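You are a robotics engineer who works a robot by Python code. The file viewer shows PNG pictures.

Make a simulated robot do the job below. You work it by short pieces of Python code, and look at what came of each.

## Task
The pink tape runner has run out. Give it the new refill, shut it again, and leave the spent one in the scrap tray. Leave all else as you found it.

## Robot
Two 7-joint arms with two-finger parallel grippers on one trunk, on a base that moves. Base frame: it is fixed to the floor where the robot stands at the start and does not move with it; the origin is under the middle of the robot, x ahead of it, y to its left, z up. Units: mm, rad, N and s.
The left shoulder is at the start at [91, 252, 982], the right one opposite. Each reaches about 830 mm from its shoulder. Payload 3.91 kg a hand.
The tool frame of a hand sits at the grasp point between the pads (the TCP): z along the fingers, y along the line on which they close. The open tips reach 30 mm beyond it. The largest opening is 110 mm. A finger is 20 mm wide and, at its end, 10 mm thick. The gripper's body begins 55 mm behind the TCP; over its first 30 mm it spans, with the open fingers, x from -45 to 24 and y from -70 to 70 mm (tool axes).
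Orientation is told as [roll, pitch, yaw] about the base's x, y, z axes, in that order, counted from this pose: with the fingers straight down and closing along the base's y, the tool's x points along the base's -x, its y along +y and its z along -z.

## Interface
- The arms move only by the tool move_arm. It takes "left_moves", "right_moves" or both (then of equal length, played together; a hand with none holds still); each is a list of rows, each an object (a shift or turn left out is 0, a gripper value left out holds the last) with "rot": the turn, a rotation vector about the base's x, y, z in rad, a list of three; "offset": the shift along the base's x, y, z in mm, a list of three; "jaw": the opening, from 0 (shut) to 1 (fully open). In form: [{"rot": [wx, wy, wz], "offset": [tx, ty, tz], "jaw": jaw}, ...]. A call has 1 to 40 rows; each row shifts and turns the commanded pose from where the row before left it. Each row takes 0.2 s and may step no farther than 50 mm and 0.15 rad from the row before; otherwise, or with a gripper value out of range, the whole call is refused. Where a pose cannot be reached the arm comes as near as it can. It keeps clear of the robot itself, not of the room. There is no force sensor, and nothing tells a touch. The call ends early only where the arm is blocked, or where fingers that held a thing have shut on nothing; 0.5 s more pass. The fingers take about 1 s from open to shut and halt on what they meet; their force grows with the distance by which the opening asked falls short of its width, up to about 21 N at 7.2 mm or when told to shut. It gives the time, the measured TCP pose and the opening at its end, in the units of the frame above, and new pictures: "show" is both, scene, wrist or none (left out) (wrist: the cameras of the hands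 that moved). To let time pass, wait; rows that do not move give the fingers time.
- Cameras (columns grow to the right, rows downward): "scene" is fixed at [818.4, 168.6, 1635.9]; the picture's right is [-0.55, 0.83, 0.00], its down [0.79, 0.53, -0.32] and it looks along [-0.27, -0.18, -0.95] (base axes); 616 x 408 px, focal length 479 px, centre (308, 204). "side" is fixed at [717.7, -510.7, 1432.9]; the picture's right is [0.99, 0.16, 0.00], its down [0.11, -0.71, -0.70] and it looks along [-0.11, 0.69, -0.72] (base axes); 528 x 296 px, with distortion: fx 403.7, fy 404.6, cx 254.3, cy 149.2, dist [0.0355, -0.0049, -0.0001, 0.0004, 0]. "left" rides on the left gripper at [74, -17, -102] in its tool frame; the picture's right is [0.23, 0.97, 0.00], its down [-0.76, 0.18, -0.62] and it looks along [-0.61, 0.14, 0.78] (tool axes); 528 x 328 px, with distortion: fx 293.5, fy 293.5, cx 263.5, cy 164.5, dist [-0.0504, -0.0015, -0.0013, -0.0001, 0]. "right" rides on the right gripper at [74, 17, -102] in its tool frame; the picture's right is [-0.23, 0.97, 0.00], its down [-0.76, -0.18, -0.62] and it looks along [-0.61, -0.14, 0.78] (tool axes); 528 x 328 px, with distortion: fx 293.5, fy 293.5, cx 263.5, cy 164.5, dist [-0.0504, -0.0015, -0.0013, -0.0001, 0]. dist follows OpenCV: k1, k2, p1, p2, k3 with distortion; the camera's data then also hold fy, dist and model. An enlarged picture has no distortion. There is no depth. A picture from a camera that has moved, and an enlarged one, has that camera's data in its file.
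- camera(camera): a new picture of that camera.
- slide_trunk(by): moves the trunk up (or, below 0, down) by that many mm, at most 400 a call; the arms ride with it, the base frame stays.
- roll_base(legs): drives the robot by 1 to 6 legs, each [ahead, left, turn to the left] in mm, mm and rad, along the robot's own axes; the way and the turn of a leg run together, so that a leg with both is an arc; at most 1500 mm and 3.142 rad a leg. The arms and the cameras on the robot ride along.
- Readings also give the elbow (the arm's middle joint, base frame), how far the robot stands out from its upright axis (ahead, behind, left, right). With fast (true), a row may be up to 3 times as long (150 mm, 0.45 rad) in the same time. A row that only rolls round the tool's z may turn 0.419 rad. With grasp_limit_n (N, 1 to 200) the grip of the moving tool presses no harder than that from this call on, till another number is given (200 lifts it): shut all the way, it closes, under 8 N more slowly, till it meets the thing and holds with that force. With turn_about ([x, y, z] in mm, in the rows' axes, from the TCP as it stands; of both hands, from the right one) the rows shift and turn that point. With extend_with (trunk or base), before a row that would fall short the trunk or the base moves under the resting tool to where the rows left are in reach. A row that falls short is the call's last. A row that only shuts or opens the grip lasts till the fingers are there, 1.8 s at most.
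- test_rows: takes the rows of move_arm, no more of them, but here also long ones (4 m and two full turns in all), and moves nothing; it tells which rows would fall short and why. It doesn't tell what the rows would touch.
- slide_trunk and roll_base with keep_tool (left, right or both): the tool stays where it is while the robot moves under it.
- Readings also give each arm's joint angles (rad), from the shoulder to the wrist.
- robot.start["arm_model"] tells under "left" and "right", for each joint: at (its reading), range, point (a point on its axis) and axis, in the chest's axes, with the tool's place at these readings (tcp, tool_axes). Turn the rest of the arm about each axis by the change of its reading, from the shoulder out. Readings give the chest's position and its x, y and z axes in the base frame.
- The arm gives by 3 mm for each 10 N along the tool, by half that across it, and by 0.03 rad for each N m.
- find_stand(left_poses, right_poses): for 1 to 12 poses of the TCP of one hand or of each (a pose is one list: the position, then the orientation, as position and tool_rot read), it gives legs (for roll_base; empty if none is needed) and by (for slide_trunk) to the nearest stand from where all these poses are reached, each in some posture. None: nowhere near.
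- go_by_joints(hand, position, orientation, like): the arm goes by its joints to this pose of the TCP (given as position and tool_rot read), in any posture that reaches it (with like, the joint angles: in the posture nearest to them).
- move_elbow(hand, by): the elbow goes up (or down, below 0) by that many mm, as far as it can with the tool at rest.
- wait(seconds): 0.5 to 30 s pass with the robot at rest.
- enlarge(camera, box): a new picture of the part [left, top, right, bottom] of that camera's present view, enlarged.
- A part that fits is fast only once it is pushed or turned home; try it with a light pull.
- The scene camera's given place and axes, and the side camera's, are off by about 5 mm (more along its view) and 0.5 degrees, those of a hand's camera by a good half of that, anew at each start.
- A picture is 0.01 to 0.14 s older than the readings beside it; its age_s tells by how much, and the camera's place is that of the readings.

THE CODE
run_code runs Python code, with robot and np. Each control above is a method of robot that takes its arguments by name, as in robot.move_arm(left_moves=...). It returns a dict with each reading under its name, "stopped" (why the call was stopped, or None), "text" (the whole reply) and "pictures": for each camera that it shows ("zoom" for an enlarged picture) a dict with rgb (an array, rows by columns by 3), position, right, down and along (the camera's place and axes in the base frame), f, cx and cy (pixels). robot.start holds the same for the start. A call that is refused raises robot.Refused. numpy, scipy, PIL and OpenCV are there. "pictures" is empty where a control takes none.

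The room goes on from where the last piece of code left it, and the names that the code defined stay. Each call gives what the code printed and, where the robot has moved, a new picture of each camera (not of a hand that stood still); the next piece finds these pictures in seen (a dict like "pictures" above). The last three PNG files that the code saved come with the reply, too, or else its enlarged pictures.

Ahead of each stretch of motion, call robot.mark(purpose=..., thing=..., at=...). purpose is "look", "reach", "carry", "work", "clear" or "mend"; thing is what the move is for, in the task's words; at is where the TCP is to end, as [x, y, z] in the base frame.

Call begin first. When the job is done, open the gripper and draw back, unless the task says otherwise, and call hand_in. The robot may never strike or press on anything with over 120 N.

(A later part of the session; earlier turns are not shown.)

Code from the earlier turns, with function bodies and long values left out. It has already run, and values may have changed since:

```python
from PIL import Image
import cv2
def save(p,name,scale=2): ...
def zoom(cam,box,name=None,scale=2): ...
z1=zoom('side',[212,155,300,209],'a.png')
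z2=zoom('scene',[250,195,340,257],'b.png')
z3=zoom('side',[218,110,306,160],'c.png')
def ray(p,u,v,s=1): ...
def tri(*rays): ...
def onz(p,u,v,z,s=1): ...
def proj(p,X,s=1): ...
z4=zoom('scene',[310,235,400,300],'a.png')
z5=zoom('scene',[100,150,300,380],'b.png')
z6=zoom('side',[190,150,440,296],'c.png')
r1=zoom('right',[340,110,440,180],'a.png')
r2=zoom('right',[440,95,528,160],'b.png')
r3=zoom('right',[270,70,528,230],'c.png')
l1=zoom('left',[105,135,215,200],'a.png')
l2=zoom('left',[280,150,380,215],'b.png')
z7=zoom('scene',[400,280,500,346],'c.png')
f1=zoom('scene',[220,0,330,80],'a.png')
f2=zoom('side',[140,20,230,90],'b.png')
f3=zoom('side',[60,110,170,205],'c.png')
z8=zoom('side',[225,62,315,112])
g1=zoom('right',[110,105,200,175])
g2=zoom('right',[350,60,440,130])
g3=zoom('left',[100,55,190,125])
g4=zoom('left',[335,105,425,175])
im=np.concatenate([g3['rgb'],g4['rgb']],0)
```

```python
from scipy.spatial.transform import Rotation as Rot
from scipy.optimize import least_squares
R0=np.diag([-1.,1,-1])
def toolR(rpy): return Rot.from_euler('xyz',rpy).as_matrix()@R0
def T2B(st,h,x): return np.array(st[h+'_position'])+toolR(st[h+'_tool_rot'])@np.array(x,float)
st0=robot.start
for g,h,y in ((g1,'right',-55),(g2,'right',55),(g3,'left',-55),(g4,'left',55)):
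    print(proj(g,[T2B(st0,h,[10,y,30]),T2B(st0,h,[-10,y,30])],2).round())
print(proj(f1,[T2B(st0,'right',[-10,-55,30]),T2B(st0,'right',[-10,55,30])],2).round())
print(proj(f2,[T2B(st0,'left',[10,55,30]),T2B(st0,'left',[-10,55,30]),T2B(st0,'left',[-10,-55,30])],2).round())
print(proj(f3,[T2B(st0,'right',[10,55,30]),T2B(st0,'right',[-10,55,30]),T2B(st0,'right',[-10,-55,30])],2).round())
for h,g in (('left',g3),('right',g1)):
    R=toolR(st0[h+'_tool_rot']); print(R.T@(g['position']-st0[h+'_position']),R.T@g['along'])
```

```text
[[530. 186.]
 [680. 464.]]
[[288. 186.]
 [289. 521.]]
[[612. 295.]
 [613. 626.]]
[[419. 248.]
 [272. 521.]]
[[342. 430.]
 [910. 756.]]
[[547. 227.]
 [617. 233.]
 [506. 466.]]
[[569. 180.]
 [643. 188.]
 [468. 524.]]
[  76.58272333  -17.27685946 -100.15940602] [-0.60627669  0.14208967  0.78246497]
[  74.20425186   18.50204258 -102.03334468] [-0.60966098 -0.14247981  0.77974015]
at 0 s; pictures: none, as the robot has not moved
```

```python
CAMS=['scene','side','left','right']
corr={c:np.zeros(6) for c in CAMS}
def fix(p,cam,cr=None):
    c=(cr or corr)[cam]
    A=np.stack([p['right'],p['down'],p['along']],1)
    U,_,Vt=np.linalg.svd(A);A=U@Vt
    q=dict(p); q['position']=np.array(p['position'])+A@c[:3]
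    B=A@Rot.from_rotvec(c[3:]).as_matrix()
    q['right'],q['down'],q['along']=B.T
    return q
def pj(p,X,s=2):
    X=np.array(X)-p['position']; z=X@p['along']
    return (np.array([p['f']*(X@p['right'])/z+p['cx'],p['f']*(X@p['down'])/z+p['cy']]).T+0.5)*s-0.5
# obs: cam,pic,u,v,name,sigma_mm
OBS=[('side',z1,339,419,'N1',.2),('scene',z2,378,101,'N1',.2),('right',r1,378,323,'N1',.2),
('side',z1,445,446,'N2',.2),('scene',z2,279,204,'N2',.2),('right',r1,357,436,'N2',.2),
('side',z3,487.5,383,'H1',.2),('scene',z4,466.5,260.5,'H1',.2),('right',r2,601,354,'H1',.2),('left',l1,306,433,'H1',.7),
('side',z3,565.5,250,'H2',.2),('scene',z4,666,463.5,'H2',.2),('right',r2,905,357,'H2',.2),
('scene',z5,806,28,'C1',.8),('side',z6,61,354,'C1',.8),('right',r3,90,181,'C1',.8),
('scene',z7,902,472,'C2',.8),('side',z8,412,233,'C2',.8),('left',l2,648,357,'C2',.8),
('scene',z5,287,619,'C3',.9),('side',z6,962,546,'C3',.9),
('scene',z5,699,246,'G1',.5),('side',z6,364,309,'G1',.5),('scene',z5,929,426,'G2',.5),('side',z6,422,70,'G2',.5),('side',z1,888,130,'G2',.3),
('scene',z5,583,381,'G3',.5),('side',z6,562,347,'G3',.5),('scene',z5,815,570,'G4',.5),('side',z6,597,99,'G4',.5),
('right',r1,332,236,'N1b',.3),('right',r1,352,274,'N1s',.3),('side',z1,447,521,'N2b',.5),('side',z1,446,488,'N2s',.4),
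]
# fingertip obs: cam,pic,u,v,state,hand,sx,sy,sigma
FOBS=[('right',g1,587,165,st0,'right',1,-1,.4),('right',g1,728,437,st0,'right',-1,-1,.4),('right',g2,339,160,st0,'right',1,1,.4),('right',g2,338,483,st0,'right',-1,1,.4),
('left',g3,609,148,st0,'left',1,-1,.4),('left',g3,610,487,st0,'left',-1,-1,.4),('left',g4,465,130,st0,'left',1,1,.4),('left',g4,317,413,st0,'left',-1,1,.4),
('scene',f1,283,425,st0,'right',-1,-1,1),('scene',f1,862,753,st0,'right',-1,1,1),
('side',f2,554,229,st0,'left',1,1,1),('side',f2,623,236,st0,'left',-1,1,1),('side',f2,511,468,st0,'left',-1,-1,1),
('side',f3,583,176,st0,'right',1,1,1),('side',f3,655,184,st0,'right',-1,1,1),('side',f3,481,519,st0,'right',-1,-1,1)]
def CON(P):
    r=[]
    for grp,s in ((['N1','N2'],.1),(['H1','H2'],.1),(['C1','C2','C3'],.5),(['G1','G2','G3','G4'],.1),(['N1b','N2b'],.1),(['N1s','N2s'],.1),(['N1b','C1'],1)):
        r+=[(P[g][2]-P[grp[0]][2])/s for g in grp[1:]]
    for a,b in (('N1','N1b'),('N1','N1s'),('N2','N2b'),('N2','N2s')): r+=list((P[a]-P[b])[:2]/.1)
    return r
def solve(verbose=True):
    names=sorted({o[4] for o in OBS})
    x0=np.concatenate([np.zeros(24),[30,10]]+[onz(*[o for o in OBS if o[4]==n][0][1:4],795,2) for n in names])
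    def unpack(x): return {c:x[6*i:6*i+6] for i,c in enumerate(CAMS)},x[24],x[25],{n:x[26+3*i:29+3*i] for i,n in enumerate(names)}
    def res(x):
        cr,L,W,P=unpack(x);r=[]
        for cam,p,u,v,n,s in OBS:
            q=fix(p,cam,cr);X=P[n];d=(X-q['position'])@q['along']
            r+=list((pj(q,X)-[u,v])/2/q['f']*d/s)
        for cam,p,u,v,st,h,sx,sy,s in FOBS:
            q=fix(p,cam,cr);X=T2B(st,h,[sx*W,sy*st[h+'_width']/2,L]);d=(X-q['position'])@q['along']
            r+=list((pj(q,X)-[u,v])/2/q['f']*d/s)
        r+=CON(P)+[(L-30)/.7,(W-10)/.5]
        for c in CAMS:
            k=1 if c in('scene','side') else .6
            r+=list(cr[c]/(k*np.array([5,5,8,.009,.009,.009])))
        return np.array(r)
    s=least_squares(res,x0,x_scale='jac')
    cr,L,W,P=unpack(s.x); corr.update(cr)
    sd=np.sqrt(np.diag(np.linalg.inv(s.jac.T@s.jac)))
    if verbose:
        print('cost',s.cost,'L,W',L,W)
        for c in CAMS: print(c,cr[c][:3].round(1),np.degrees(cr[c][3:]).round(2))
        for i,n in enumerate(names): print(n,P[n].round(1),sd[26+3*i:29+3*i].round(1))
        rr=s.fun[:2*(len(OBS)+len(FOBS))].reshape(-1,2)
        for o,r in zip(OBS+FOBS,rr):
            if np.abs(r).max()>1.8: print('res',o[0],o[2:4],r.round(1))
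    return P
P=solve()
```

```text
cost 14.274279683709853 L,W 30.17060408051963 9.710583811865934
scene [ 1.6 -1.2  4.7] [-0.1   0.29  0.65]
side [-1.2  1.9 -5.1] [ 0.05 -0.02  0.09]
left [-0.8  5.9  4.2] [-0.14 -0.15 -0.17]
right [-3.   1.7 -0.4] [0.06 0.01 0.14]
C1 [ 552.7 -126.5  780.2] [0.8 0.6 1.4]
C2 [594.  368.  780.2] [0.9 1.4 1.4]
C3 [ 948.1 -158.5  780.2] [1.7 1.2 1.4]
G1 [688.2 -95.4 801.4] [0.9 0.7 1.3]
G2 [700.7  54.  801.4] [0.8 0.8 1.3]
G3 [ 776.8 -102.   801.4] [1.1 0.8 1.3]
G4 [789.3  47.2 801.4] [1.1 0.9 1.3]
H1 [626.6 121.4 796.5] [0.7 0.8 1.3]
H2 [636.1 160.  796.6] [0.7 0.9 1.3]
N1 [609.9 -31.6 802.7] [0.6 0.5 1.2]
N1b [609.9 -31.6 780.6] [0.7 0.5 1.3]
N1s [609.9 -31.6 790.5] [0.6 0.5 1.3]
N2 [629.6 -34.5 802.7] [0.7 0.5 1.2]
N2b [629.6 -34.5 780.6] [0.7 0.5 1.3]
N2s [629.6 -34.5 790.5] [0.7 0.5 1.3]
res scene (929, 426) [ 0.5 -1.9]
at 0 s; pictures: none, as the robot has not moved
```

```python
def ortho(p,cam,z,x0,x1,y0,y1,k=6,grid=10,name=None,polys=()):
    # picture: right = -y, up = +x
    q=fix(p,cam)
    H=int((x1-x0)*k);W=int((y1-y0)*k)
    yy,xx=np.meshgrid(y1-np.arange(W)/k,x1-np.arange(H)/k)
    X=np.stack([xx.ravel(),yy.ravel(),np.full(xx.size,z)],1)
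    uv=(proj(q,X) if 'dist' in q else pj(q,X,1)).reshape(H,W,2).astype(np.float32)
    im=cv2.remap(p['rgb'],uv[...,0],uv[...,1],cv2.INTER_CUBIC)
    if grid:
        o=im.copy()
        for x in range(int(np.ceil(x0/grid)*grid),int(x1)+1,grid):
            r=int(round((x1-x)*k));cv2.line(o,(0,r),(W,r),(255,255,0),1);cv2.putText(im,str(x),(2,r-2),0,.4,(255,0,0));cv2.putText(o,str(x),(2,r-2),0,.4,(255,0,0))
        for y in range(int(np.ceil(y0/grid)*grid),int(y1)+1,grid):
            c=int(round((y1-y)*k));cv2.line(o,(c,0),(c,H),(255,255,0),1);cv2.putText(im,str(y),(c+2,12),0,.4,(255,0,0));cv2.putText(o,str(y),(c+2,12),0,.4,(255,0,0))
        im=cv2.addWeighted(im,.75,o,.25,0)
    for pl in polys:
        pts=np.array([[(y1-a[1])*k,(x1-a[0])*k] for a in pl])
        cv2.polylines(im,[np.round(pts*16).astype(np.int32)],True,(0,255,0),1,cv2.LINE_AA,4)
    if name: Image.fromarray(im).save(name)
    return im
q=fix(z2,'scene')
cov=np.array([onz(q,u,v,802.7,2) for u,v in [(378,101),(577,189),(876,371),(924,433),(942,507),(931,581),(894,643),(834,688),(759,705),(680,695),(610,657),(385,392),(279,204)]])
nm=(cov[0]+cov[-1])/2
pts=cov[2:11,:2]
s=least_squares(lambda c:np.linalg.norm(pts-c[:2],axis=1)-c[2],[630,40,25]);print(s.x,s.fun.round(2))
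RC=s.x[:2]; ax=(nm[:2]-RC);print(np.linalg.norm(ax));ax/=np.linalg.norm(ax);print('axis',ax,np.degrees(np.arctan2(ax[1],ax[0])))
nx=np.array([-ax[1],ax[0]])
print(np.stack([(cov[:,:2]-RC)@ax,(cov[:,:2]-RC)@nx],1).round(1))
q=fix(z4,'scene')
ref=np.array([onz(q,u,v,796.5,2) for u,v in [(917,665),(867,611),(872,606),(812,485),(775,422),(582,156),(531,117),(470,105),(406,114),(353,149),(318,199),(307,259),(319,320),(354,371),(628,570),(805,674),(811,668),(862,722)]])
H1=P['H1'][:2];a2=P['H2'][:2]-H1;print(np.linalg.norm(a2));a2/=np.linalg.norm(a2);n2=np.array([-a2[1],a2[0]]);print(a2,np.degrees(np.arctan2(a2[1],a2[0])))
print(np.stack([(ref[:,:2]-H1)@a2,(ref[:,:2]-H1)@n2],1).round(1))
zz=zoom('scene',[100,150,490,408])
ortho(zz,'scene',780.5,530,970,-180,390,k=2,grid=50,name='a.png');
zz2=zoom('side',[280,55,440,185],'b.png')
```

```text
[631.54139983  43.59052439  26.9010817 ] [ 0.04 -0.01 -0.13 -0.01  0.14  0.19 -0.2  -0.17  0.16]
77.54297189124335
axis [-0.15290024 -0.98824163] -98.79503748132366
[[ 77.6 -10.1]
 [ 48.3 -19. ]
 [  0.1 -26.9]
 [-10.6 -24.7]
 [-19.3 -18.5]
 [-25.1  -9.7]
 [-27.    0.1]
 [-25.1  10.1]
 [-19.2  18.6]
 [-10.3  24.7]
 [  0.2  27.1]
 [ 48.2  20.1]
 [ 77.5  10.1]]
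39.753008749584026
[0.23982854 0.97081526] 76.12357902822637
[[ 83.3   5.6]
 [ 73.4   5.9]
 [ 73.4   6.9]
 [ 55.8  12.9]
 [ 46.   15.4]
 [  0.4  22.6]
 [ -8.6  21.3]
 [-15.8  16.2]
 [-21.1   8.6]
 [-22.6  -0.5]
 [-20.8  -9.2]
 [-15.6 -16.3]
 [ -8.1 -21.2]
 [  0.5 -22.6]
 [ 46.6 -14.3]
 [ 73.6  -6.6]
 [ 73.6  -5.4]
 [ 83.6  -5.6]]
at 0 s; pictures: a.png, b.png
```

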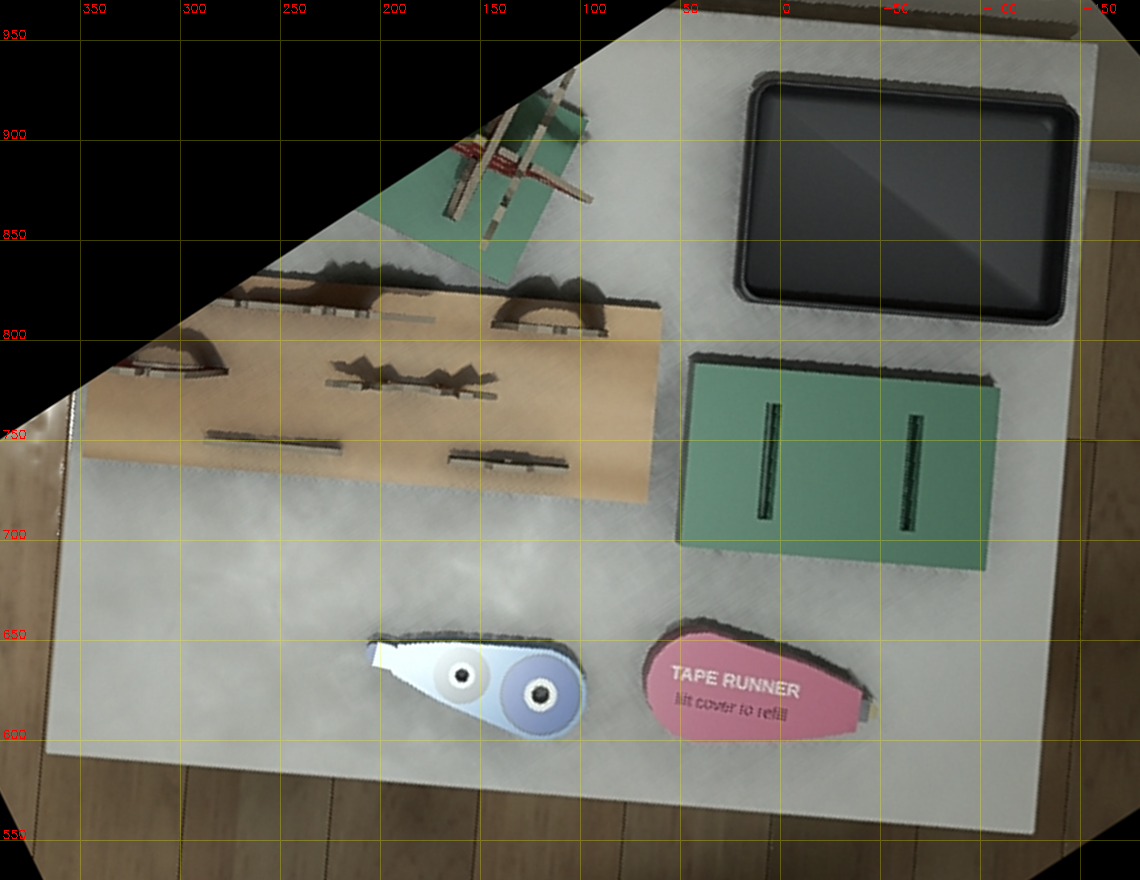

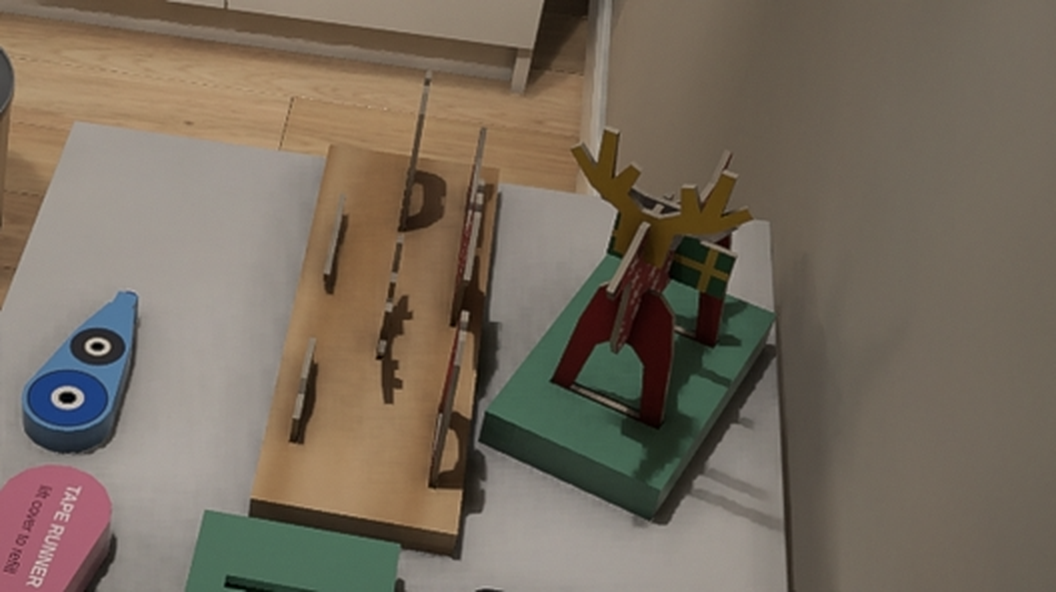

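```python
AM=robot.start['arm_model']
def fk(h,qj,chp,cha):
    m=AM[h];R=np.eye(3);t=np.zeros(3);pts=[]
    for i in range(7):
        a=np.array(m['axis'][i]);a/=np.linalg.norm(a);p=np.array(m['point'][i])
        pts.append(R@p+t)
        Ri=Rot.from_rotvec(a*(qj[i]-m['at'][i])).as_matrix()
        t=t+R@(p-Ri@p);R=R@Ri
    C=np.array(cha).T
    return chp+C@(R@np.array(m['tcp'])+t),C@R@np.array(m['tool_axes']).T,[chp+C@p for p in pts]
def ik(h,pos,R,chp,cha,q0=None,n=6):
    m=AM[h];lo,hi=np.array(m['range']).T;out=[]
    rng=np.random.default_rng(0)
    for k in range(n):
        qs=np.array(q0 if q0 is not None else m['at'],float).copy()
        if k: qs[6]=rng.uniform(-3,3);qs[:6]+=rng.normal(0,.3,6)
        qs=np.clip(qs,lo+.01,hi-.01)
        def r(qj):
            p,Q,_=fk(h,qj,chp,cha)
            return np.concatenate([p-pos,200*Rot.from_matrix(Q@R.T).as_rotvec(),1.0*((qj-(lo+hi)/2)/((hi-lo)/2))**5])
        s=least_squares(r,qs,bounds=(lo,hi),max_nfev=60)
        out.append((s.cost,np.linalg.norm(s.fun[:6]),s.x))
    out.sort(key=lambda a:a[0]);return out[0][1:]
cha=st0['chest axes'];chp=np.array(st0['chest position'])
print(fk('right',st0['right_joint angles'],chp,cha)[:2])
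d=np.radians
poses={'runner81':([631,41,823],81.2),'runner-99':([631,41,823],-98.8),'ref76':([627,124,819],76.1),'ref-104':([627,124,819],-103.9),'tray81':([865,-25,825],81.2),'tray-99':([865,-25,825],-98.8)}
for sh in ([200,0,0],[240,-20,0]):
  for h in ('left','right'):
    for k,(p,y) in poses.items():
        e,qj=ik(h,np.array(p,float),toolR([0,0,d(y)]),chp+sh,cha,n=3)
        print(sh,h,k,round(e,1),qj.round(2),fk(h,qj,chp+sh,cha)[2][3].round())
print(robot.find_stand(left_poses=[[631,41,823,0,0,d(81.2)],[627,124,819,0,0,d(-103.9)],[865,-25,825,0,0,d(81.2)]],right_poses=[[631,41,823,0,0,d(-98.8)],[865,-25,825,0,0,d(-98.8)]])['text'])
print(robot.find_stand(left_poses=[[631,41,823,0,0,d(81.2)]],right_poses=[[631,41,823,0,0,d(-98.8)],[865,-25,825,0,0,d(-98.8)],[627,124,819,0,0,d(76.1)]])['text'])
```

```text
(array([ 444.16361409, -138.06331141, 1006.55623874]), array([[-9.99927671e-01,  2.10429285e-04,  1.56385590e-03],
       [ 1.47316900e-04,  9.99999538e-01, -1.06158049e-03],
       [-1.56411299e-03, -1.08161430e-03, -9.99927224e-01]]))
[200, 0, 0] left runner81 0.0 [ 2.39  0.38 -1.66  1.98 -1.43  1.48 -0.14] [ 606.  348. 1036.]
[200, 0, 0] left runner-99 0.0 [ 2.57  0.35 -1.85  1.98 -1.32  1.3   2.97] [ 596.  338. 1087.]
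[200, 0, 0] left ref76 0.0 [ 2.38  0.64 -1.67  2.14 -1.46  1.5  -0.33] [ 572.  427. 1026.]
[200, 0, 0] left ref-104 0.0 [ 2.44  0.64 -1.73  2.14 -1.43  1.45  2.81] [ 570.  426. 1041.]
[200, 0, 0] left tray81 0.0 [ 2.29 -0.25 -1.66  0.42 -1.44  1.59 -1.06] [ 605.  141. 1004.]
[200, 0, 0] left tray-99 0.0 [ 2.29 -0.25 -1.66  0.42 -1.44  1.59  2.08] [ 605.  142. 1004.]
[200, 0, 0] right runner81 0.0 [ 2.32  0.14 -1.59  1.78 -1.47  1.54 -2.92] [ 623. -267. 1018.]
[200, 0, 0] right runner-99 0.0 [ 2.39  0.13 -1.66  1.78 -1.41  1.47  0.21] [ 620. -266. 1038.]
[200, 0, 0] right ref76 0.0 [ 2.32 -0.12 -1.6   1.52 -1.46  1.53 -2.84] [ 616. -184. 1017.]
[200, 0, 0] right ref-104 0.0 [ 2.36 -0.12 -1.65  1.52 -1.41  1.49  0.3 ] [ 614. -184. 1030.]
[200, 0, 0] right tray81 0.0 [ 2.34 -0.03 -1.76  0.74 -1.34  1.54  2.47] [ 620. -213. 1019.]
[200, 0, 0] right tray-99 0.0 [ 2.32 -0.03 -1.72  0.74 -1.38  1.55 -0.66] [ 621. -214. 1016.]
[240, -20, 0] left runner81 0.0 [ 2.39  0.45 -1.65  2.15 -1.44  1.48 -0.03] [ 639.  349. 1035.]
[240, -20, 0] left runner-99 0.0 [ 2.8   0.34 -2.06  2.15 -1.21  1.07  3.  ] [ 607.  316. 1150.]
[240, -20, 0] left ref76 0.0 [ 2.38  0.73 -1.65  2.3  -1.46  1.51 -0.25] [ 596.  431. 1024.]
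[240, -20, 0] left ref-104 0.0 [ 2.45  0.72 -1.73  2.3  -1.44  1.45  2.89] [ 594.  429. 1041.]
[240, -20, 0] left tray81 0.0 [ 2.35  0.01 -1.72  0.97 -1.38  1.53 -0.78] [ 661.  207. 1023.]
[240, -20, 0] left tray-99 0.0 [ 2.36  0.01 -1.75  0.97 -1.35  1.51  2.36] [ 661.  206. 1026.]
[240, -20, 0] right runner81 0.0 [ 2.34  0.07 -1.59  1.84 -1.45  1.52 -2.79] [ 662. -266. 1024.]
[240, -20, 0] right runner-99 0.0 [ 2.39  0.07 -1.64  1.84 -1.42  1.47  0.34] [ 660. -265. 1039.]
[240, -20, 0] right ref76 0.0 [ 2.33 -0.18 -1.6   1.57 -1.45  1.52 -2.73] [ 651. -183. 1020.]
[240, -20, 0] right ref-104 0.0 [ 2.36 -0.18 -1.63  1.57 -1.42  1.49  0.41] [ 649. -183. 1030.]
[240, -20, 0] right tray81 0.0 [ 2.4   0.03 -1.82  1.01 -1.29  1.47  2.66] [ 660. -254. 1037.]
[240, -20, 0] right tray-99 0.0 [ 2.35  0.04 -1.72  1.01 -1.38  1.52 -0.47] [ 662. -257. 1024.]
legs: [[300.0, 75.0, 0.0]]
by: 0.0
legs: [[300.0, 75.0, 0.0]]
by: 0.0
at 0 s; pictures: scene, side
```

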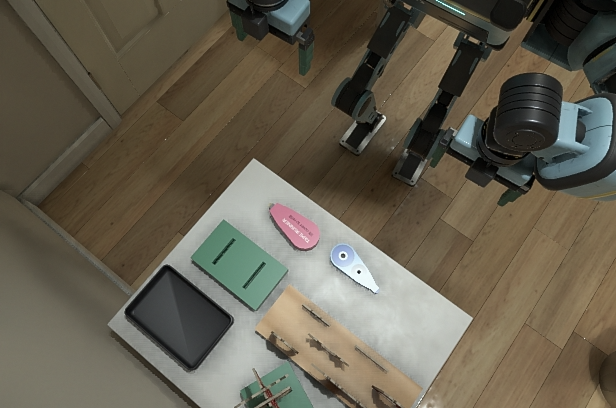

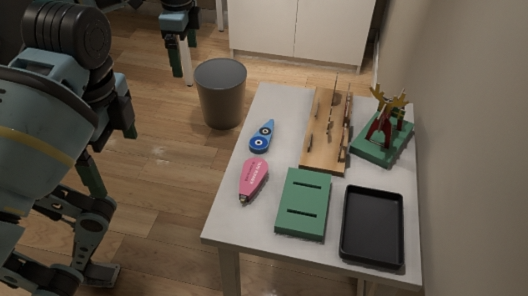

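```python
for sh in ([200,20,0],[220,20,0],[220,60,0]):
    for psi,p in ((-98.8,[631,41,860]),(-70,[620,0,860]),(-50,[620,-20,860])):
        R=toolR([0,d(89.9),d(psi+180)])
        e,qj=ik('left',np.array(p,float)-R[:,2]*10,R,chp+sh,cha,n=4)
        print(sh,'L',psi,round(e,1),qj.round(2),fk('left',qj,chp+sh,cha)[2][3].round())
        e,qj=ik('right',np.array(p,float)+[0,0,45],toolR([0,0,d(psi)]),chp+sh,cha,n=2)
        print(sh,'R',psi,round(e,1),qj.round(2))
    for h in ('left','right'):
      for k in ('ref76','tray-99'):
        p,y=poses[k];e,qj=ik(h,np.array(p,float),toolR([0,0,d(y)]),chp+sh,cha,n=3);print(h,k,round(e,1),qj.round(2))
q=fix(zz2,'side')
for (u,v,x) in ((312,341,738),(343,197,746),(400,236,777),(429,72,785),(483,128,813),(464,313,803),(572,148,845),(610,129,860)):
    o,dd=ray(q,u,v,2);print((o+dd*(x-o[0])/dd[0]).round())
```

```text
[200, 20, 0] L -98.8 0.0 [ 1.39  0.76 -0.94  2.02 -0.78  0.74 -1.23] [480. 482. 805.]
[200, 20, 0] R -98.8 0.0 [ 2.52  0.19 -1.56  1.78 -1.26  1.58  0.17]
[200, 20, 0] L -70 0.0 [ 1.72  0.82 -1.51  2.36 -0.36 -0.31 -1.66] [511. 494. 866.]
[200, 20, 0] R -70 0.0 [ 2.52  0.32 -1.55  1.91 -1.26  1.58 -0.32]
[200, 20, 0] L -50 0.0 [ 1.61  0.61 -1.52  2.46 -0.4  -0.92 -1.81] [531. 437. 819.]
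[200, 20, 0] R -50 0.0 [ 2.52  0.38 -1.55  1.96 -1.25  1.59 -0.68]
left ref76 0.0 [ 2.38  0.58 -1.67  2.11 -1.45  1.5  -0.29]
left tray-99 3.3 [ 2.28 -0.38 -1.64  0.19 -1.47  1.6   1.99]
right ref76 0.0 [ 2.32 -0.05 -1.6   1.59 -1.46  1.53 -2.83]
right tray-99 0.0 [ 2.33  0.04 -1.73  0.81 -1.37  1.54 -0.65]
[220, 20, 0] L -98.8 0.0 [ 1.34  0.77 -0.91  2.09 -0.84  0.72 -1.18] [488. 486. 798.]
[220, 20, 0] R -98.8 0.0 [ 2.52  0.2  -1.54  1.84 -1.26  1.58  0.23]
[220, 20, 0] L -70 0.0 [ 1.69  0.82 -1.52  2.42 -0.36 -0.36 -1.7 ] [527. 496. 861.]
[220, 20, 0] R -70 0.0 [ 2.52  0.32 -1.53  1.98 -1.25  1.58 -0.25]
[220, 20, 0] L -50 0.0 [ 1.53  0.59 -1.49  2.51 -0.41 -0.97 -1.88] [540. 432. 800.]
[220, 20, 0] R -50 0.0 [ 2.52  0.38 -1.53  2.02 -1.25  1.59 -0.62]
left ref76 0.0 [ 2.38  0.59 -1.66  2.18 -1.45  1.5  -0.23]
left tray-99 0.0 [ 2.31 -0.21 -1.68  0.59 -1.41  1.57  2.21]
right ref76 0.0 [ 2.33 -0.05 -1.6   1.66 -1.46  1.52 -2.76]
right tray-99 0.0 [ 2.35  0.11 -1.73  0.98 -1.38  1.52 -0.56]
[220, 60, 0] L -98.8 0.0 [ 1.38  0.67 -0.97  2.07 -0.95  0.66 -1.09] [510. 498. 789.]
[220, 60, 0] R -98.8 0.0 [ 2.52  0.32 -1.54  1.94 -1.25  1.58  0.21]
[220, 60, 0] L -70 0.0 [ 1.72  0.68 -1.55  2.37 -0.32 -0.46 -1.74] [556. 496. 852.]
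[220, 60, 0] R -70 0.0 [ 2.52  0.44 -1.53  2.06 -1.24  1.59 -0.29]
[220, 60, 0] L -50 0.0 [ 1.52  0.44 -1.49  2.42 -0.4  -1.02 -1.93] [555. 426. 785.]
[220, 60, 0] R -50 0.0 [ 2.52  0.51 -1.53  2.1  -1.24  1.6  -0.67]
left ref76 0.0 [ 2.38  0.46 -1.66  2.11 -1.45  1.48 -0.17]
left tray-99 5.5 [ 2.27 -0.4  -1.58  0.3  -1.53  1.6   2.12]
right ref76 0.0 [ 2.33  0.06 -1.61  1.79 -1.46  1.52 -2.75]
right tray-99 0.0 [ 2.35  0.22 -1.74  1.08 -1.38  1.52 -0.57]
[738.  51. 916.]
[746. 138. 923.]
[777. 180. 871.]
[785. 271. 902.]
[813. 243. 891.]
[803. 101. 896.]
[845. 178. 932.]
[860. 182. 941.]
at 0 s; pictures: none, as the robot has not moved
```

```python
robot.mark(purpose='reach',thing='cover of the pink tape runner',at=[631,41,823])
st=robot.roll_base(legs=[[215,10,0]])
print(st['text'])
```

```text
time_s: 2.0
left_position: [657.3, 242.0, 949.6]
left_tool_rot: [-0.001, -0.001, -0.002]
left_width: 109.8
left_joint angles: [2.231, 0.855, -1.077, 2.047, -1.309, 2.011, -1.887]
left_elbow: [542.7, 493.0, 999.7]
right_position: [657.8, -127.5, 1005.9]
right_tool_rot: [0.001, 0.002, -0.002]
right_width: 110.0
right_joint angles: [2.421, 0.557, -1.15, 1.871, -1.215, 2.011, -1.709]
right_elbow: [593.1, -396.9, 1055.2]
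trunk travel left (down, up): [-241.0, 273.0]
robot x, y, heading: [213.4, 12.4, 0.001]
stands out: [493.0, 321.0, 561.0, 477.0]
chest position: [290.0, 10.1, 994.2]
chest axes: [[0.8015, -0.0013, -0.598], [0.0017, 1.0, 0.0], [0.598, -0.001, 0.8015]]
at 2 s; pictures: scene, right, left, side
```

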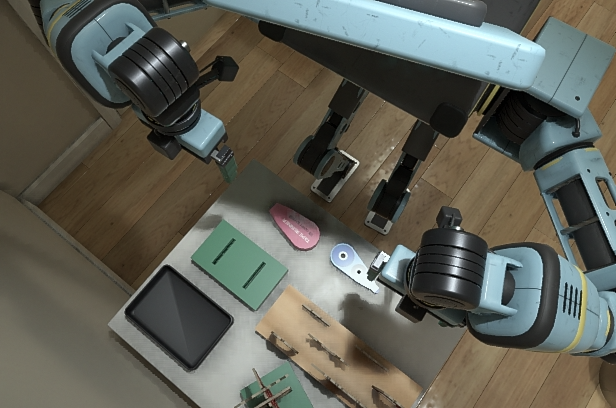

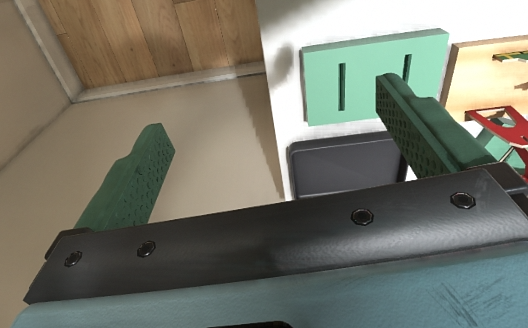

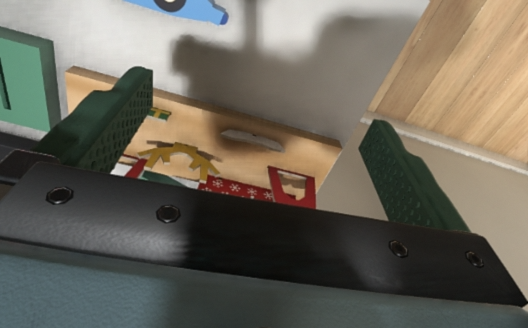

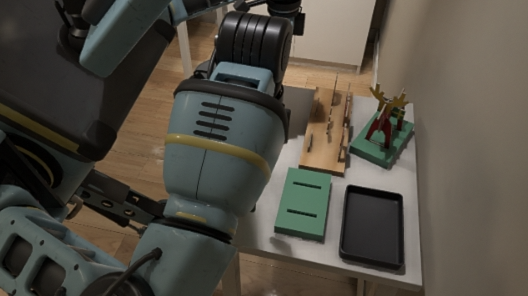

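```python
st1=st
r4=zoom('right',[285,20,465,132]);l3=zoom('left',[130,0,250,75]);l4=zoom('left',[20,20,140,95])
from scipy.interpolate import PchipInterpolator
cmd={h:[np.array(st[h+'_position'],float),toolR([0,0,0]),1.0] for h in('left','right')}
def path(h,wps,v=42,w=0.135,n=None,ease=True):
    """wps: list of (pos,rotvec total from the present orientation,jaw)"""
    p0,Rs,j0=cmd[h]
    K=[np.r_[p0,0,0,0,j0]]
    for p,rv,j in wps: K.append(np.r_[p,K[-1][3:6] if rv is None else rv,K[-1][6] if j is None else j])
    K=np.array(K,float);D=np.diff(K,axis=0)
    seg=np.maximum(np.maximum(np.linalg.norm(D[:,:3],axis=1)/v,np.linalg.norm(D[:,3:6],axis=1)/w),1e-3)
    t=np.r_[0,np.cumsum(seg)];f=PchipInterpolator(t,K)
    N=n or max(1,int(np.ceil(t[-1])))
    while True:
        wt=np.ones(N)
        if ease and N>=3: wt[0]=.5;wt[-1]=.35
        if ease and N>=5: wt[-2]=.7;wt[1]=.85
        Q=f(np.r_[0,np.cumsum(wt)]/wt.sum()*t[-1])
        Rr=Rot.from_rotvec(Q[:,3:6]);dr=(Rr[1:]*Rr[:-1].inv()).as_rotvec();dp=np.diff(Q[:,:3],axis=0)
        if n or (np.linalg.norm(dp,axis=1).max()<=min(49.5,v*1.2) and np.linalg.norm(dr,axis=1).max()<=w*1.1): break
        N+=1
    rows=[]
    for i in range(N):
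        r={'offset':dp[i].tolist(),'rot':dr[i].tolist()}
        if abs(Q[i+1,6]-Q[i,6])>1e-6: r['jaw']=float(np.clip(Q[i+1,6],0,1))
        rows.append(r)
    return rows,[K[-1,:3].copy(),Rot.from_rotvec(K[-1,3:6]).as_matrix()@Rs,K[-1,6]]
def rvto(h,R): return Rot.from_matrix(R@cmd[h][1].T).as_rotvec()
LOG=[]
def rep(s,hs=('left','right')):
    global st; st=s
    LOG.append((s,{h:[np.copy(a) for a in cmd[h]] for h in cmd}))
    print('t',s['time_s'],'stopped',s['stopped'])
    for h in hs:
        print(h,s[h+'_position'],np.degrees(s[h+'_tool_rot']).round(1),'w',s[h+'_width'],'err',(np.array(s[h+'_position'])-cmd[h][0]).round(1),np.degrees(Rot.from_matrix(toolR(s[h+'_tool_rot'])@cmd[h][1].T).as_rotvec()).round(2),'q',s[h+'_joint angles'],'elb',s[h+'_elbow'])
def go(h,wps,test=False,kw={},**k):
    rows,end=path(h,wps,**k)
    if test:
        print(len(rows),robot.test_rows(**{h+'_moves':rows})['text']);return
    s=robot.move_arm(**{h+'_moves':rows},**kw);cmd[h]=end;rep(s,(h,))
    if s['stopped']: print(s['text'])
    return s
yawR=np.arctan2(ax[1],ax[0])
G=np.r_[RC+2*ax,823]
W1=[(G+[4,-35,100],[0,0,yawR*.8],.72),(G+[0,0,45],[0,0,yawR],.68)]
go('right',W1,test=True)
save(r4,'a.png');save(l3,'b.png');save(l4,'c.png')
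```

```text
14 every row is in reach
at 2 s; pictures: scene, side, a.png, b.png, c.png
```

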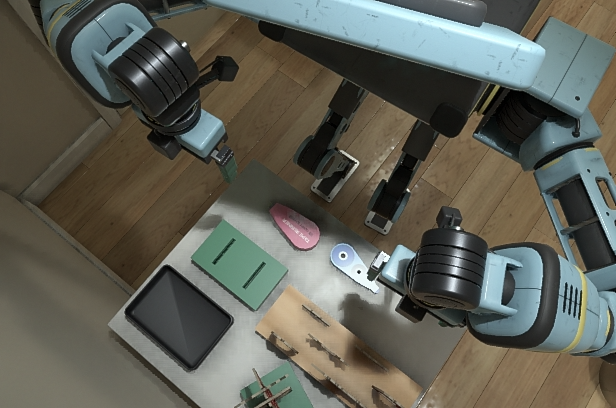

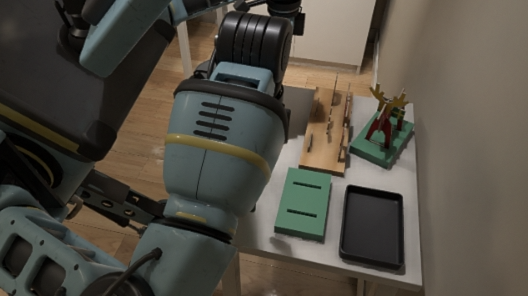

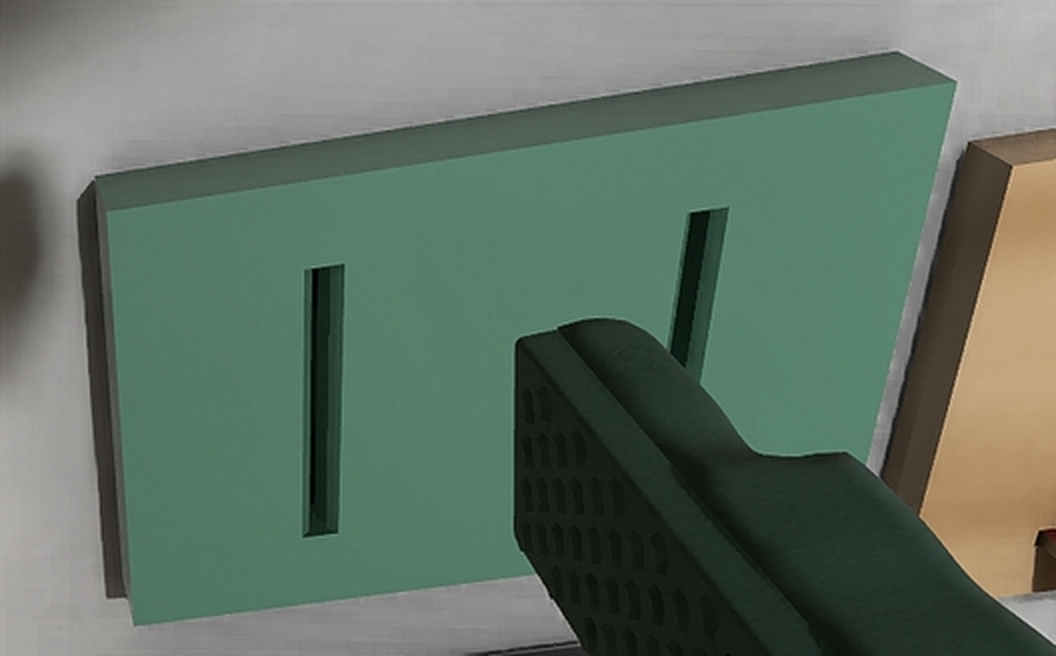

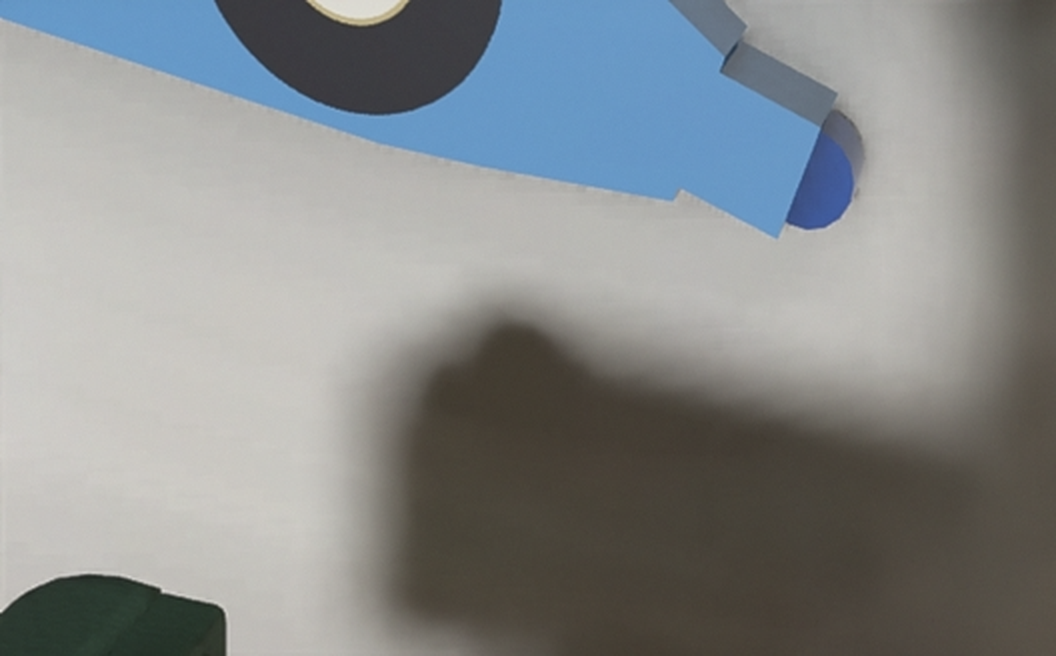

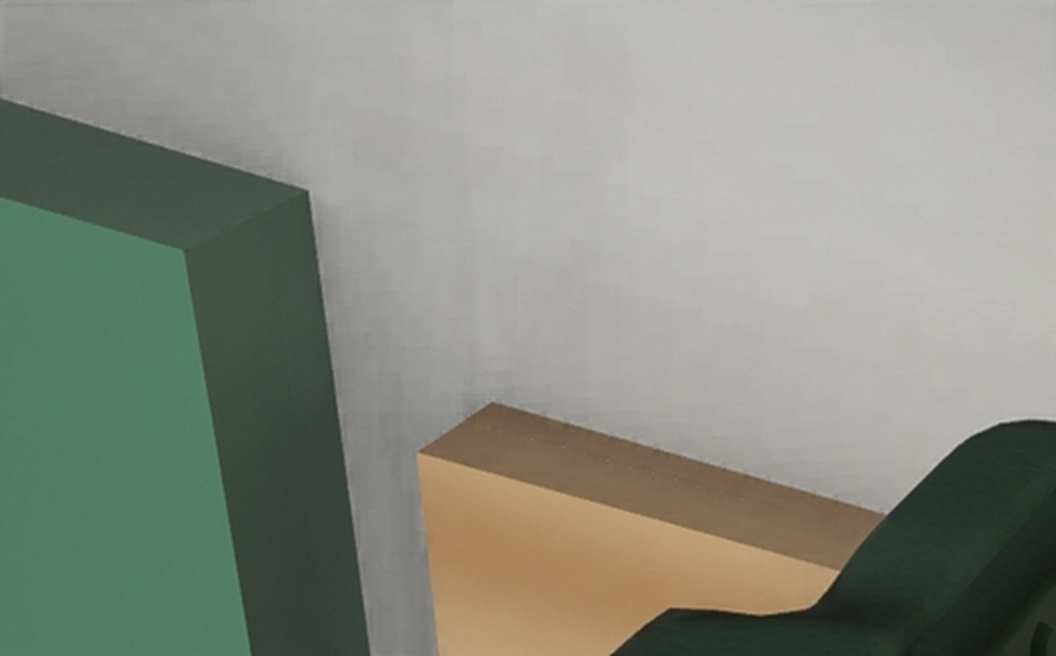

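```python
OBS+=[('right',r4,106,211,'G1',.3),('right',r4,957,81,'G2',.3),('right',r4,134,626,'G3',.3),('left',l4,184,250,'G2',.3),
('left',l4,417,452,'W1',.3),('right',r4,1012,166,'W1',.3),('scene',z5,934,477,'W1',.5),('side',z1,996,103,'W1',.3),
('left',l3,822,125,'T1',.2),('left',l3,778,238,'T2',.2),('scene',z4,917,665,'T1',.2),('scene',z4,862,722,'T2',.2),('side',z3,622,105,'T1',.3),('side',z3,671,119,'T2',.3),
('left',l4,308,189,'G2b',.3),('right',r4,897,51,'G2b',.3),('right',r4,95,175,'G1b',.3)]
ZG=[(['N1','N2'],.1),(['H1','H2'],.1),(['T1','T2','H1'],.2),(['C1','C2','C3'],.5),(['G1','G2','G3','G4'],.1),(['N1b','N2b','G1b','G2b'],.1),(['N1s','N2s'],.1),(['N1b','C1'],1)]
VG=[('N1','N1b'),('N1','N1s'),('N2','N2b'),('N2','N2s'),('G1','G1b'),('G2','G2b')]
def CON(P):
    r=[]
    for grp,s in ZG: r+=[(P[g][2]-P[grp[0]][2])/s for g in grp[1:]]
    for a,b in VG: r+=list((P[a]-P[b])[:2]/.1)
    return r
pn={}
def key(p): return tuple(np.round(p['position'],1))
def fixn(p,cam,cr=None,nz=None):
    q=fix(p,cam,cr);nz=pn if nz is None else nz
    if key(p) in nz: q=fix(q,'n',{'n':nz[key(p)]})
    return q
def solve(verbose=True):
    names=sorted({o[4] for o in OBS});keys=sorted({key(o[1]) for o in OBS if o[0] in('left','right')})
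    x0=np.concatenate([corr[c] for c in CAMS]+[[30,10]]+[P[n] if n in P else onz(*[o for o in OBS if o[4]==n][0][1:4],795,2) for n in names]+[np.zeros(6*len(keys))])
    b=26+3*len(names)
    def unpack(x): return {c:x[6*i:6*i+6] for i,c in enumerate(CAMS)},x[24],x[25],{n:x[26+3*i:29+3*i] for i,n in enumerate(names)},{k:x[b+6*i:b+6*i+6] for i,k in enumerate(keys)}
    def res(x):
        cr,L,W,P,nz=unpack(x);r=[];ca={}
        for cam,p,u,v,n,s in OBS:
            if id(p) not in ca: ca[id(p)]=fixn(p,cam,cr,nz)
            q=ca[id(p)];X=P[n];d=(X-q['position'])@q['along']
            r+=list((pj(q,X)-[u,v])/2/q['f']*d/s)
        ca={}
        for cam,p,u,v,st,h,sx,sy,s in FOBS:
            if id(p) not in ca: ca[id(p)]=fixn(p,cam,cr,nz)
            q=ca[id(p)];X=T2B(st,h,[sx*W,sy*st[h+'_width']/2,L]);d=(X-q['position'])@q['along']
            r+=list((pj(q,X)-[u,v])/2/q['f']*d/(s*1.5))
        r+=CON(P)+[(L-30)/.7,(W-10)/.5]
        for c in CAMS:
            k=1 if c in('scene','side') else .6
            r+=list(cr[c]/(k*np.array([5,5,8,.009,.009,.009])))
        for k in keys: r+=list(nz[k]/np.array([.7,.7,.7,.002,.002,.002]))
        return np.array(r)
    s=least_squares(res,x0,x_scale='jac')
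    cr,L,W,Pn,nz=unpack(s.x); corr.update(cr);pn.update(nz)
    sd=np.sqrt(np.diag(np.linalg.inv(s.jac.T@s.jac)))
    if verbose:
        print('cost',s.cost,'L,W',L,W)
        for c in CAMS: print(c,cr[c][:3].round(1),np.degrees(cr[c][3:]).round(2))
        for k in keys: print(np.array(k),nz[k][:3].round(1),np.degrees(nz[k][3:]).round(2))
        for i,n in enumerate(names): print(n,Pn[n].round(1),sd[26+3*i:29+3*i].round(1))
        rr=s.fun[:2*(len(OBS)+len(FOBS))].reshape(-1,2)
        for o,r in zip(OBS+FOBS,rr):
            if np.abs(r).max()>1.8: print('res',o[0],o[2:4],r.round(1))
    return Pn
P=solve()
for h,g in (('left',l3),('right',r4)):
    R=toolR(st1[h+'_tool_rot']); print(R.T@(g['position']-st1[h+'_position']),R.T@g['along'])
s=go('right',W1)
```

```text
cost 19.82333820979308 L,W 30.195532751739965 9.761257338075252
scene [ 1.6 -1.2  1.6] [-0.19  0.3   0.69]
side [-0.7  1.2 -8.1] [-0.01  0.03  0.04]
left [-1.8  4.9  3.8] [-0.07  0.11 -0.15]
right [-2.6  1.7 -0.7] [0.1  0.07 0.15]
[ 366.2  215.5 1049.6] [0.2 0.9 0.3] [-0.09  0.04 -0.02]
[ 370.2 -119.1 1108.6] [-0.3  0.1  0.2] [-0.01 -0.06  0.02]
[ 581.8  225.9 1050.4] [-0.3 -0.6 -0.2] [ 0.08 -0.02 -0.  ]
[ 584.6 -110.9 1108.4] [ 0.2 -0.  -0.2] [0.03 0.07 0.  ]
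C1 [ 553.4 -126.4  778.8] [0.8 0.7 1.3]
C2 [595.  370.2 778.8] [0.9 1.2 1.4]
C3 [ 950.8 -158.8  778.8] [1.5 1.2 1.4]
G1 [689.4 -95.  800.6] [0.8 0.6 1.2]
G1b [689.4 -94.9 779. ] [0.8 0.6 1.3]
G2 [702.   54.6 800.6] [0.8 0.7 1.2]
G2b [701.9  54.6 779. ] [0.8 0.7 1.3]
G3 [ 778.7 -102.1  800.7] [1.  0.7 1.2]
G4 [791.1  47.8 800.6] [1.  0.8 1.2]
H1 [627.6 122.5 795.4] [0.7 0.6 1.2]
H2 [637.2 161.3 795.4] [0.7 0.7 1.2]
N1 [610.8 -31.2 801.5] [0.6 0.5 1.2]
N1b [610.8 -31.2 779. ] [0.6 0.5 1.3]
N1s [610.8 -31.2 789.2] [0.6 0.5 1.3]
N2 [630.6 -34.1 801.5] [0.7 0.5 1.2]
N2b [630.6 -34.1 779. ] [0.7 0.5 1.3]
N2s [630.6 -34.1 789.2] [0.7 0.5 1.3]
T1 [642.5 205.2 795.4] [0.7 0.8 1.3]
T2 [653.2 202.6 795.4] [0.7 0.8 1.3]
W1 [722.1  70.2 794.8] [0.8 0.7 1.3]
res scene (929, 426) [ 0.3 -2.4]
[  75.3668113   -16.35183497 -100.85911583] [-0.60553608  0.14189605  0.78306442]
[  73.43790698   16.55591198 -102.33682425] [-0.60814977 -0.14356793  0.78074209]
t 5.3 stopped None
right [631.2, 41.3, 867.9] [ -0.1  -0.1 -98.9] w 74.0 err [-0.  -0.3 -0.1] [-0.1   0.07 -0.1 ] q [2.566, 0.157, -1.695, 1.826, -1.244, 1.426, 0.204] elb [618.5, -266.4, 1094.4]
at 5 s; pictures: scene, right, side
```

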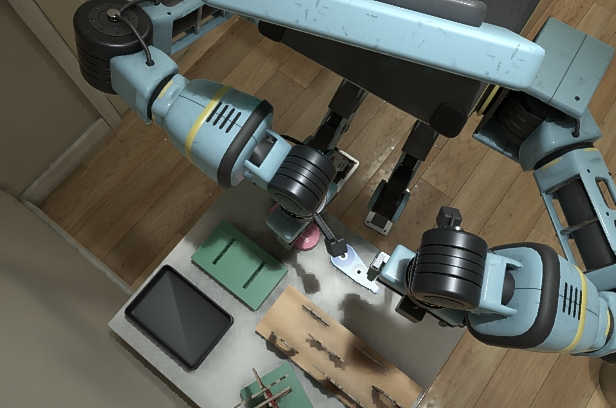

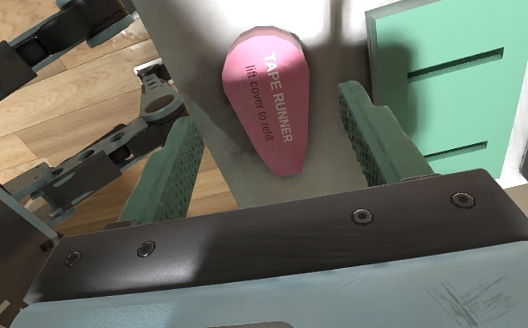

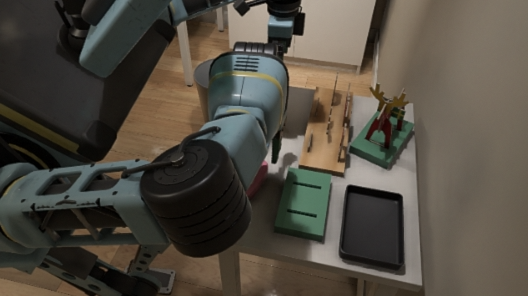

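```python
st2=st
r5=zoom('right',[200,15,330,96],'a.png');r6=zoom('right',[175,70,385,200],'b.png');r7=zoom('right',[330,0,470,100],'c.png')
R=toolR(st['right_tool_rot']); print(R.T@(r5['position']-st['right_position']),R.T@r5['along'])
```

```text
[  72.65523198   16.63384787 -104.06220433] [-0.60683746 -0.1401645   0.78235579]
at 5 s; pictures: a.png, b.png, c.png
```

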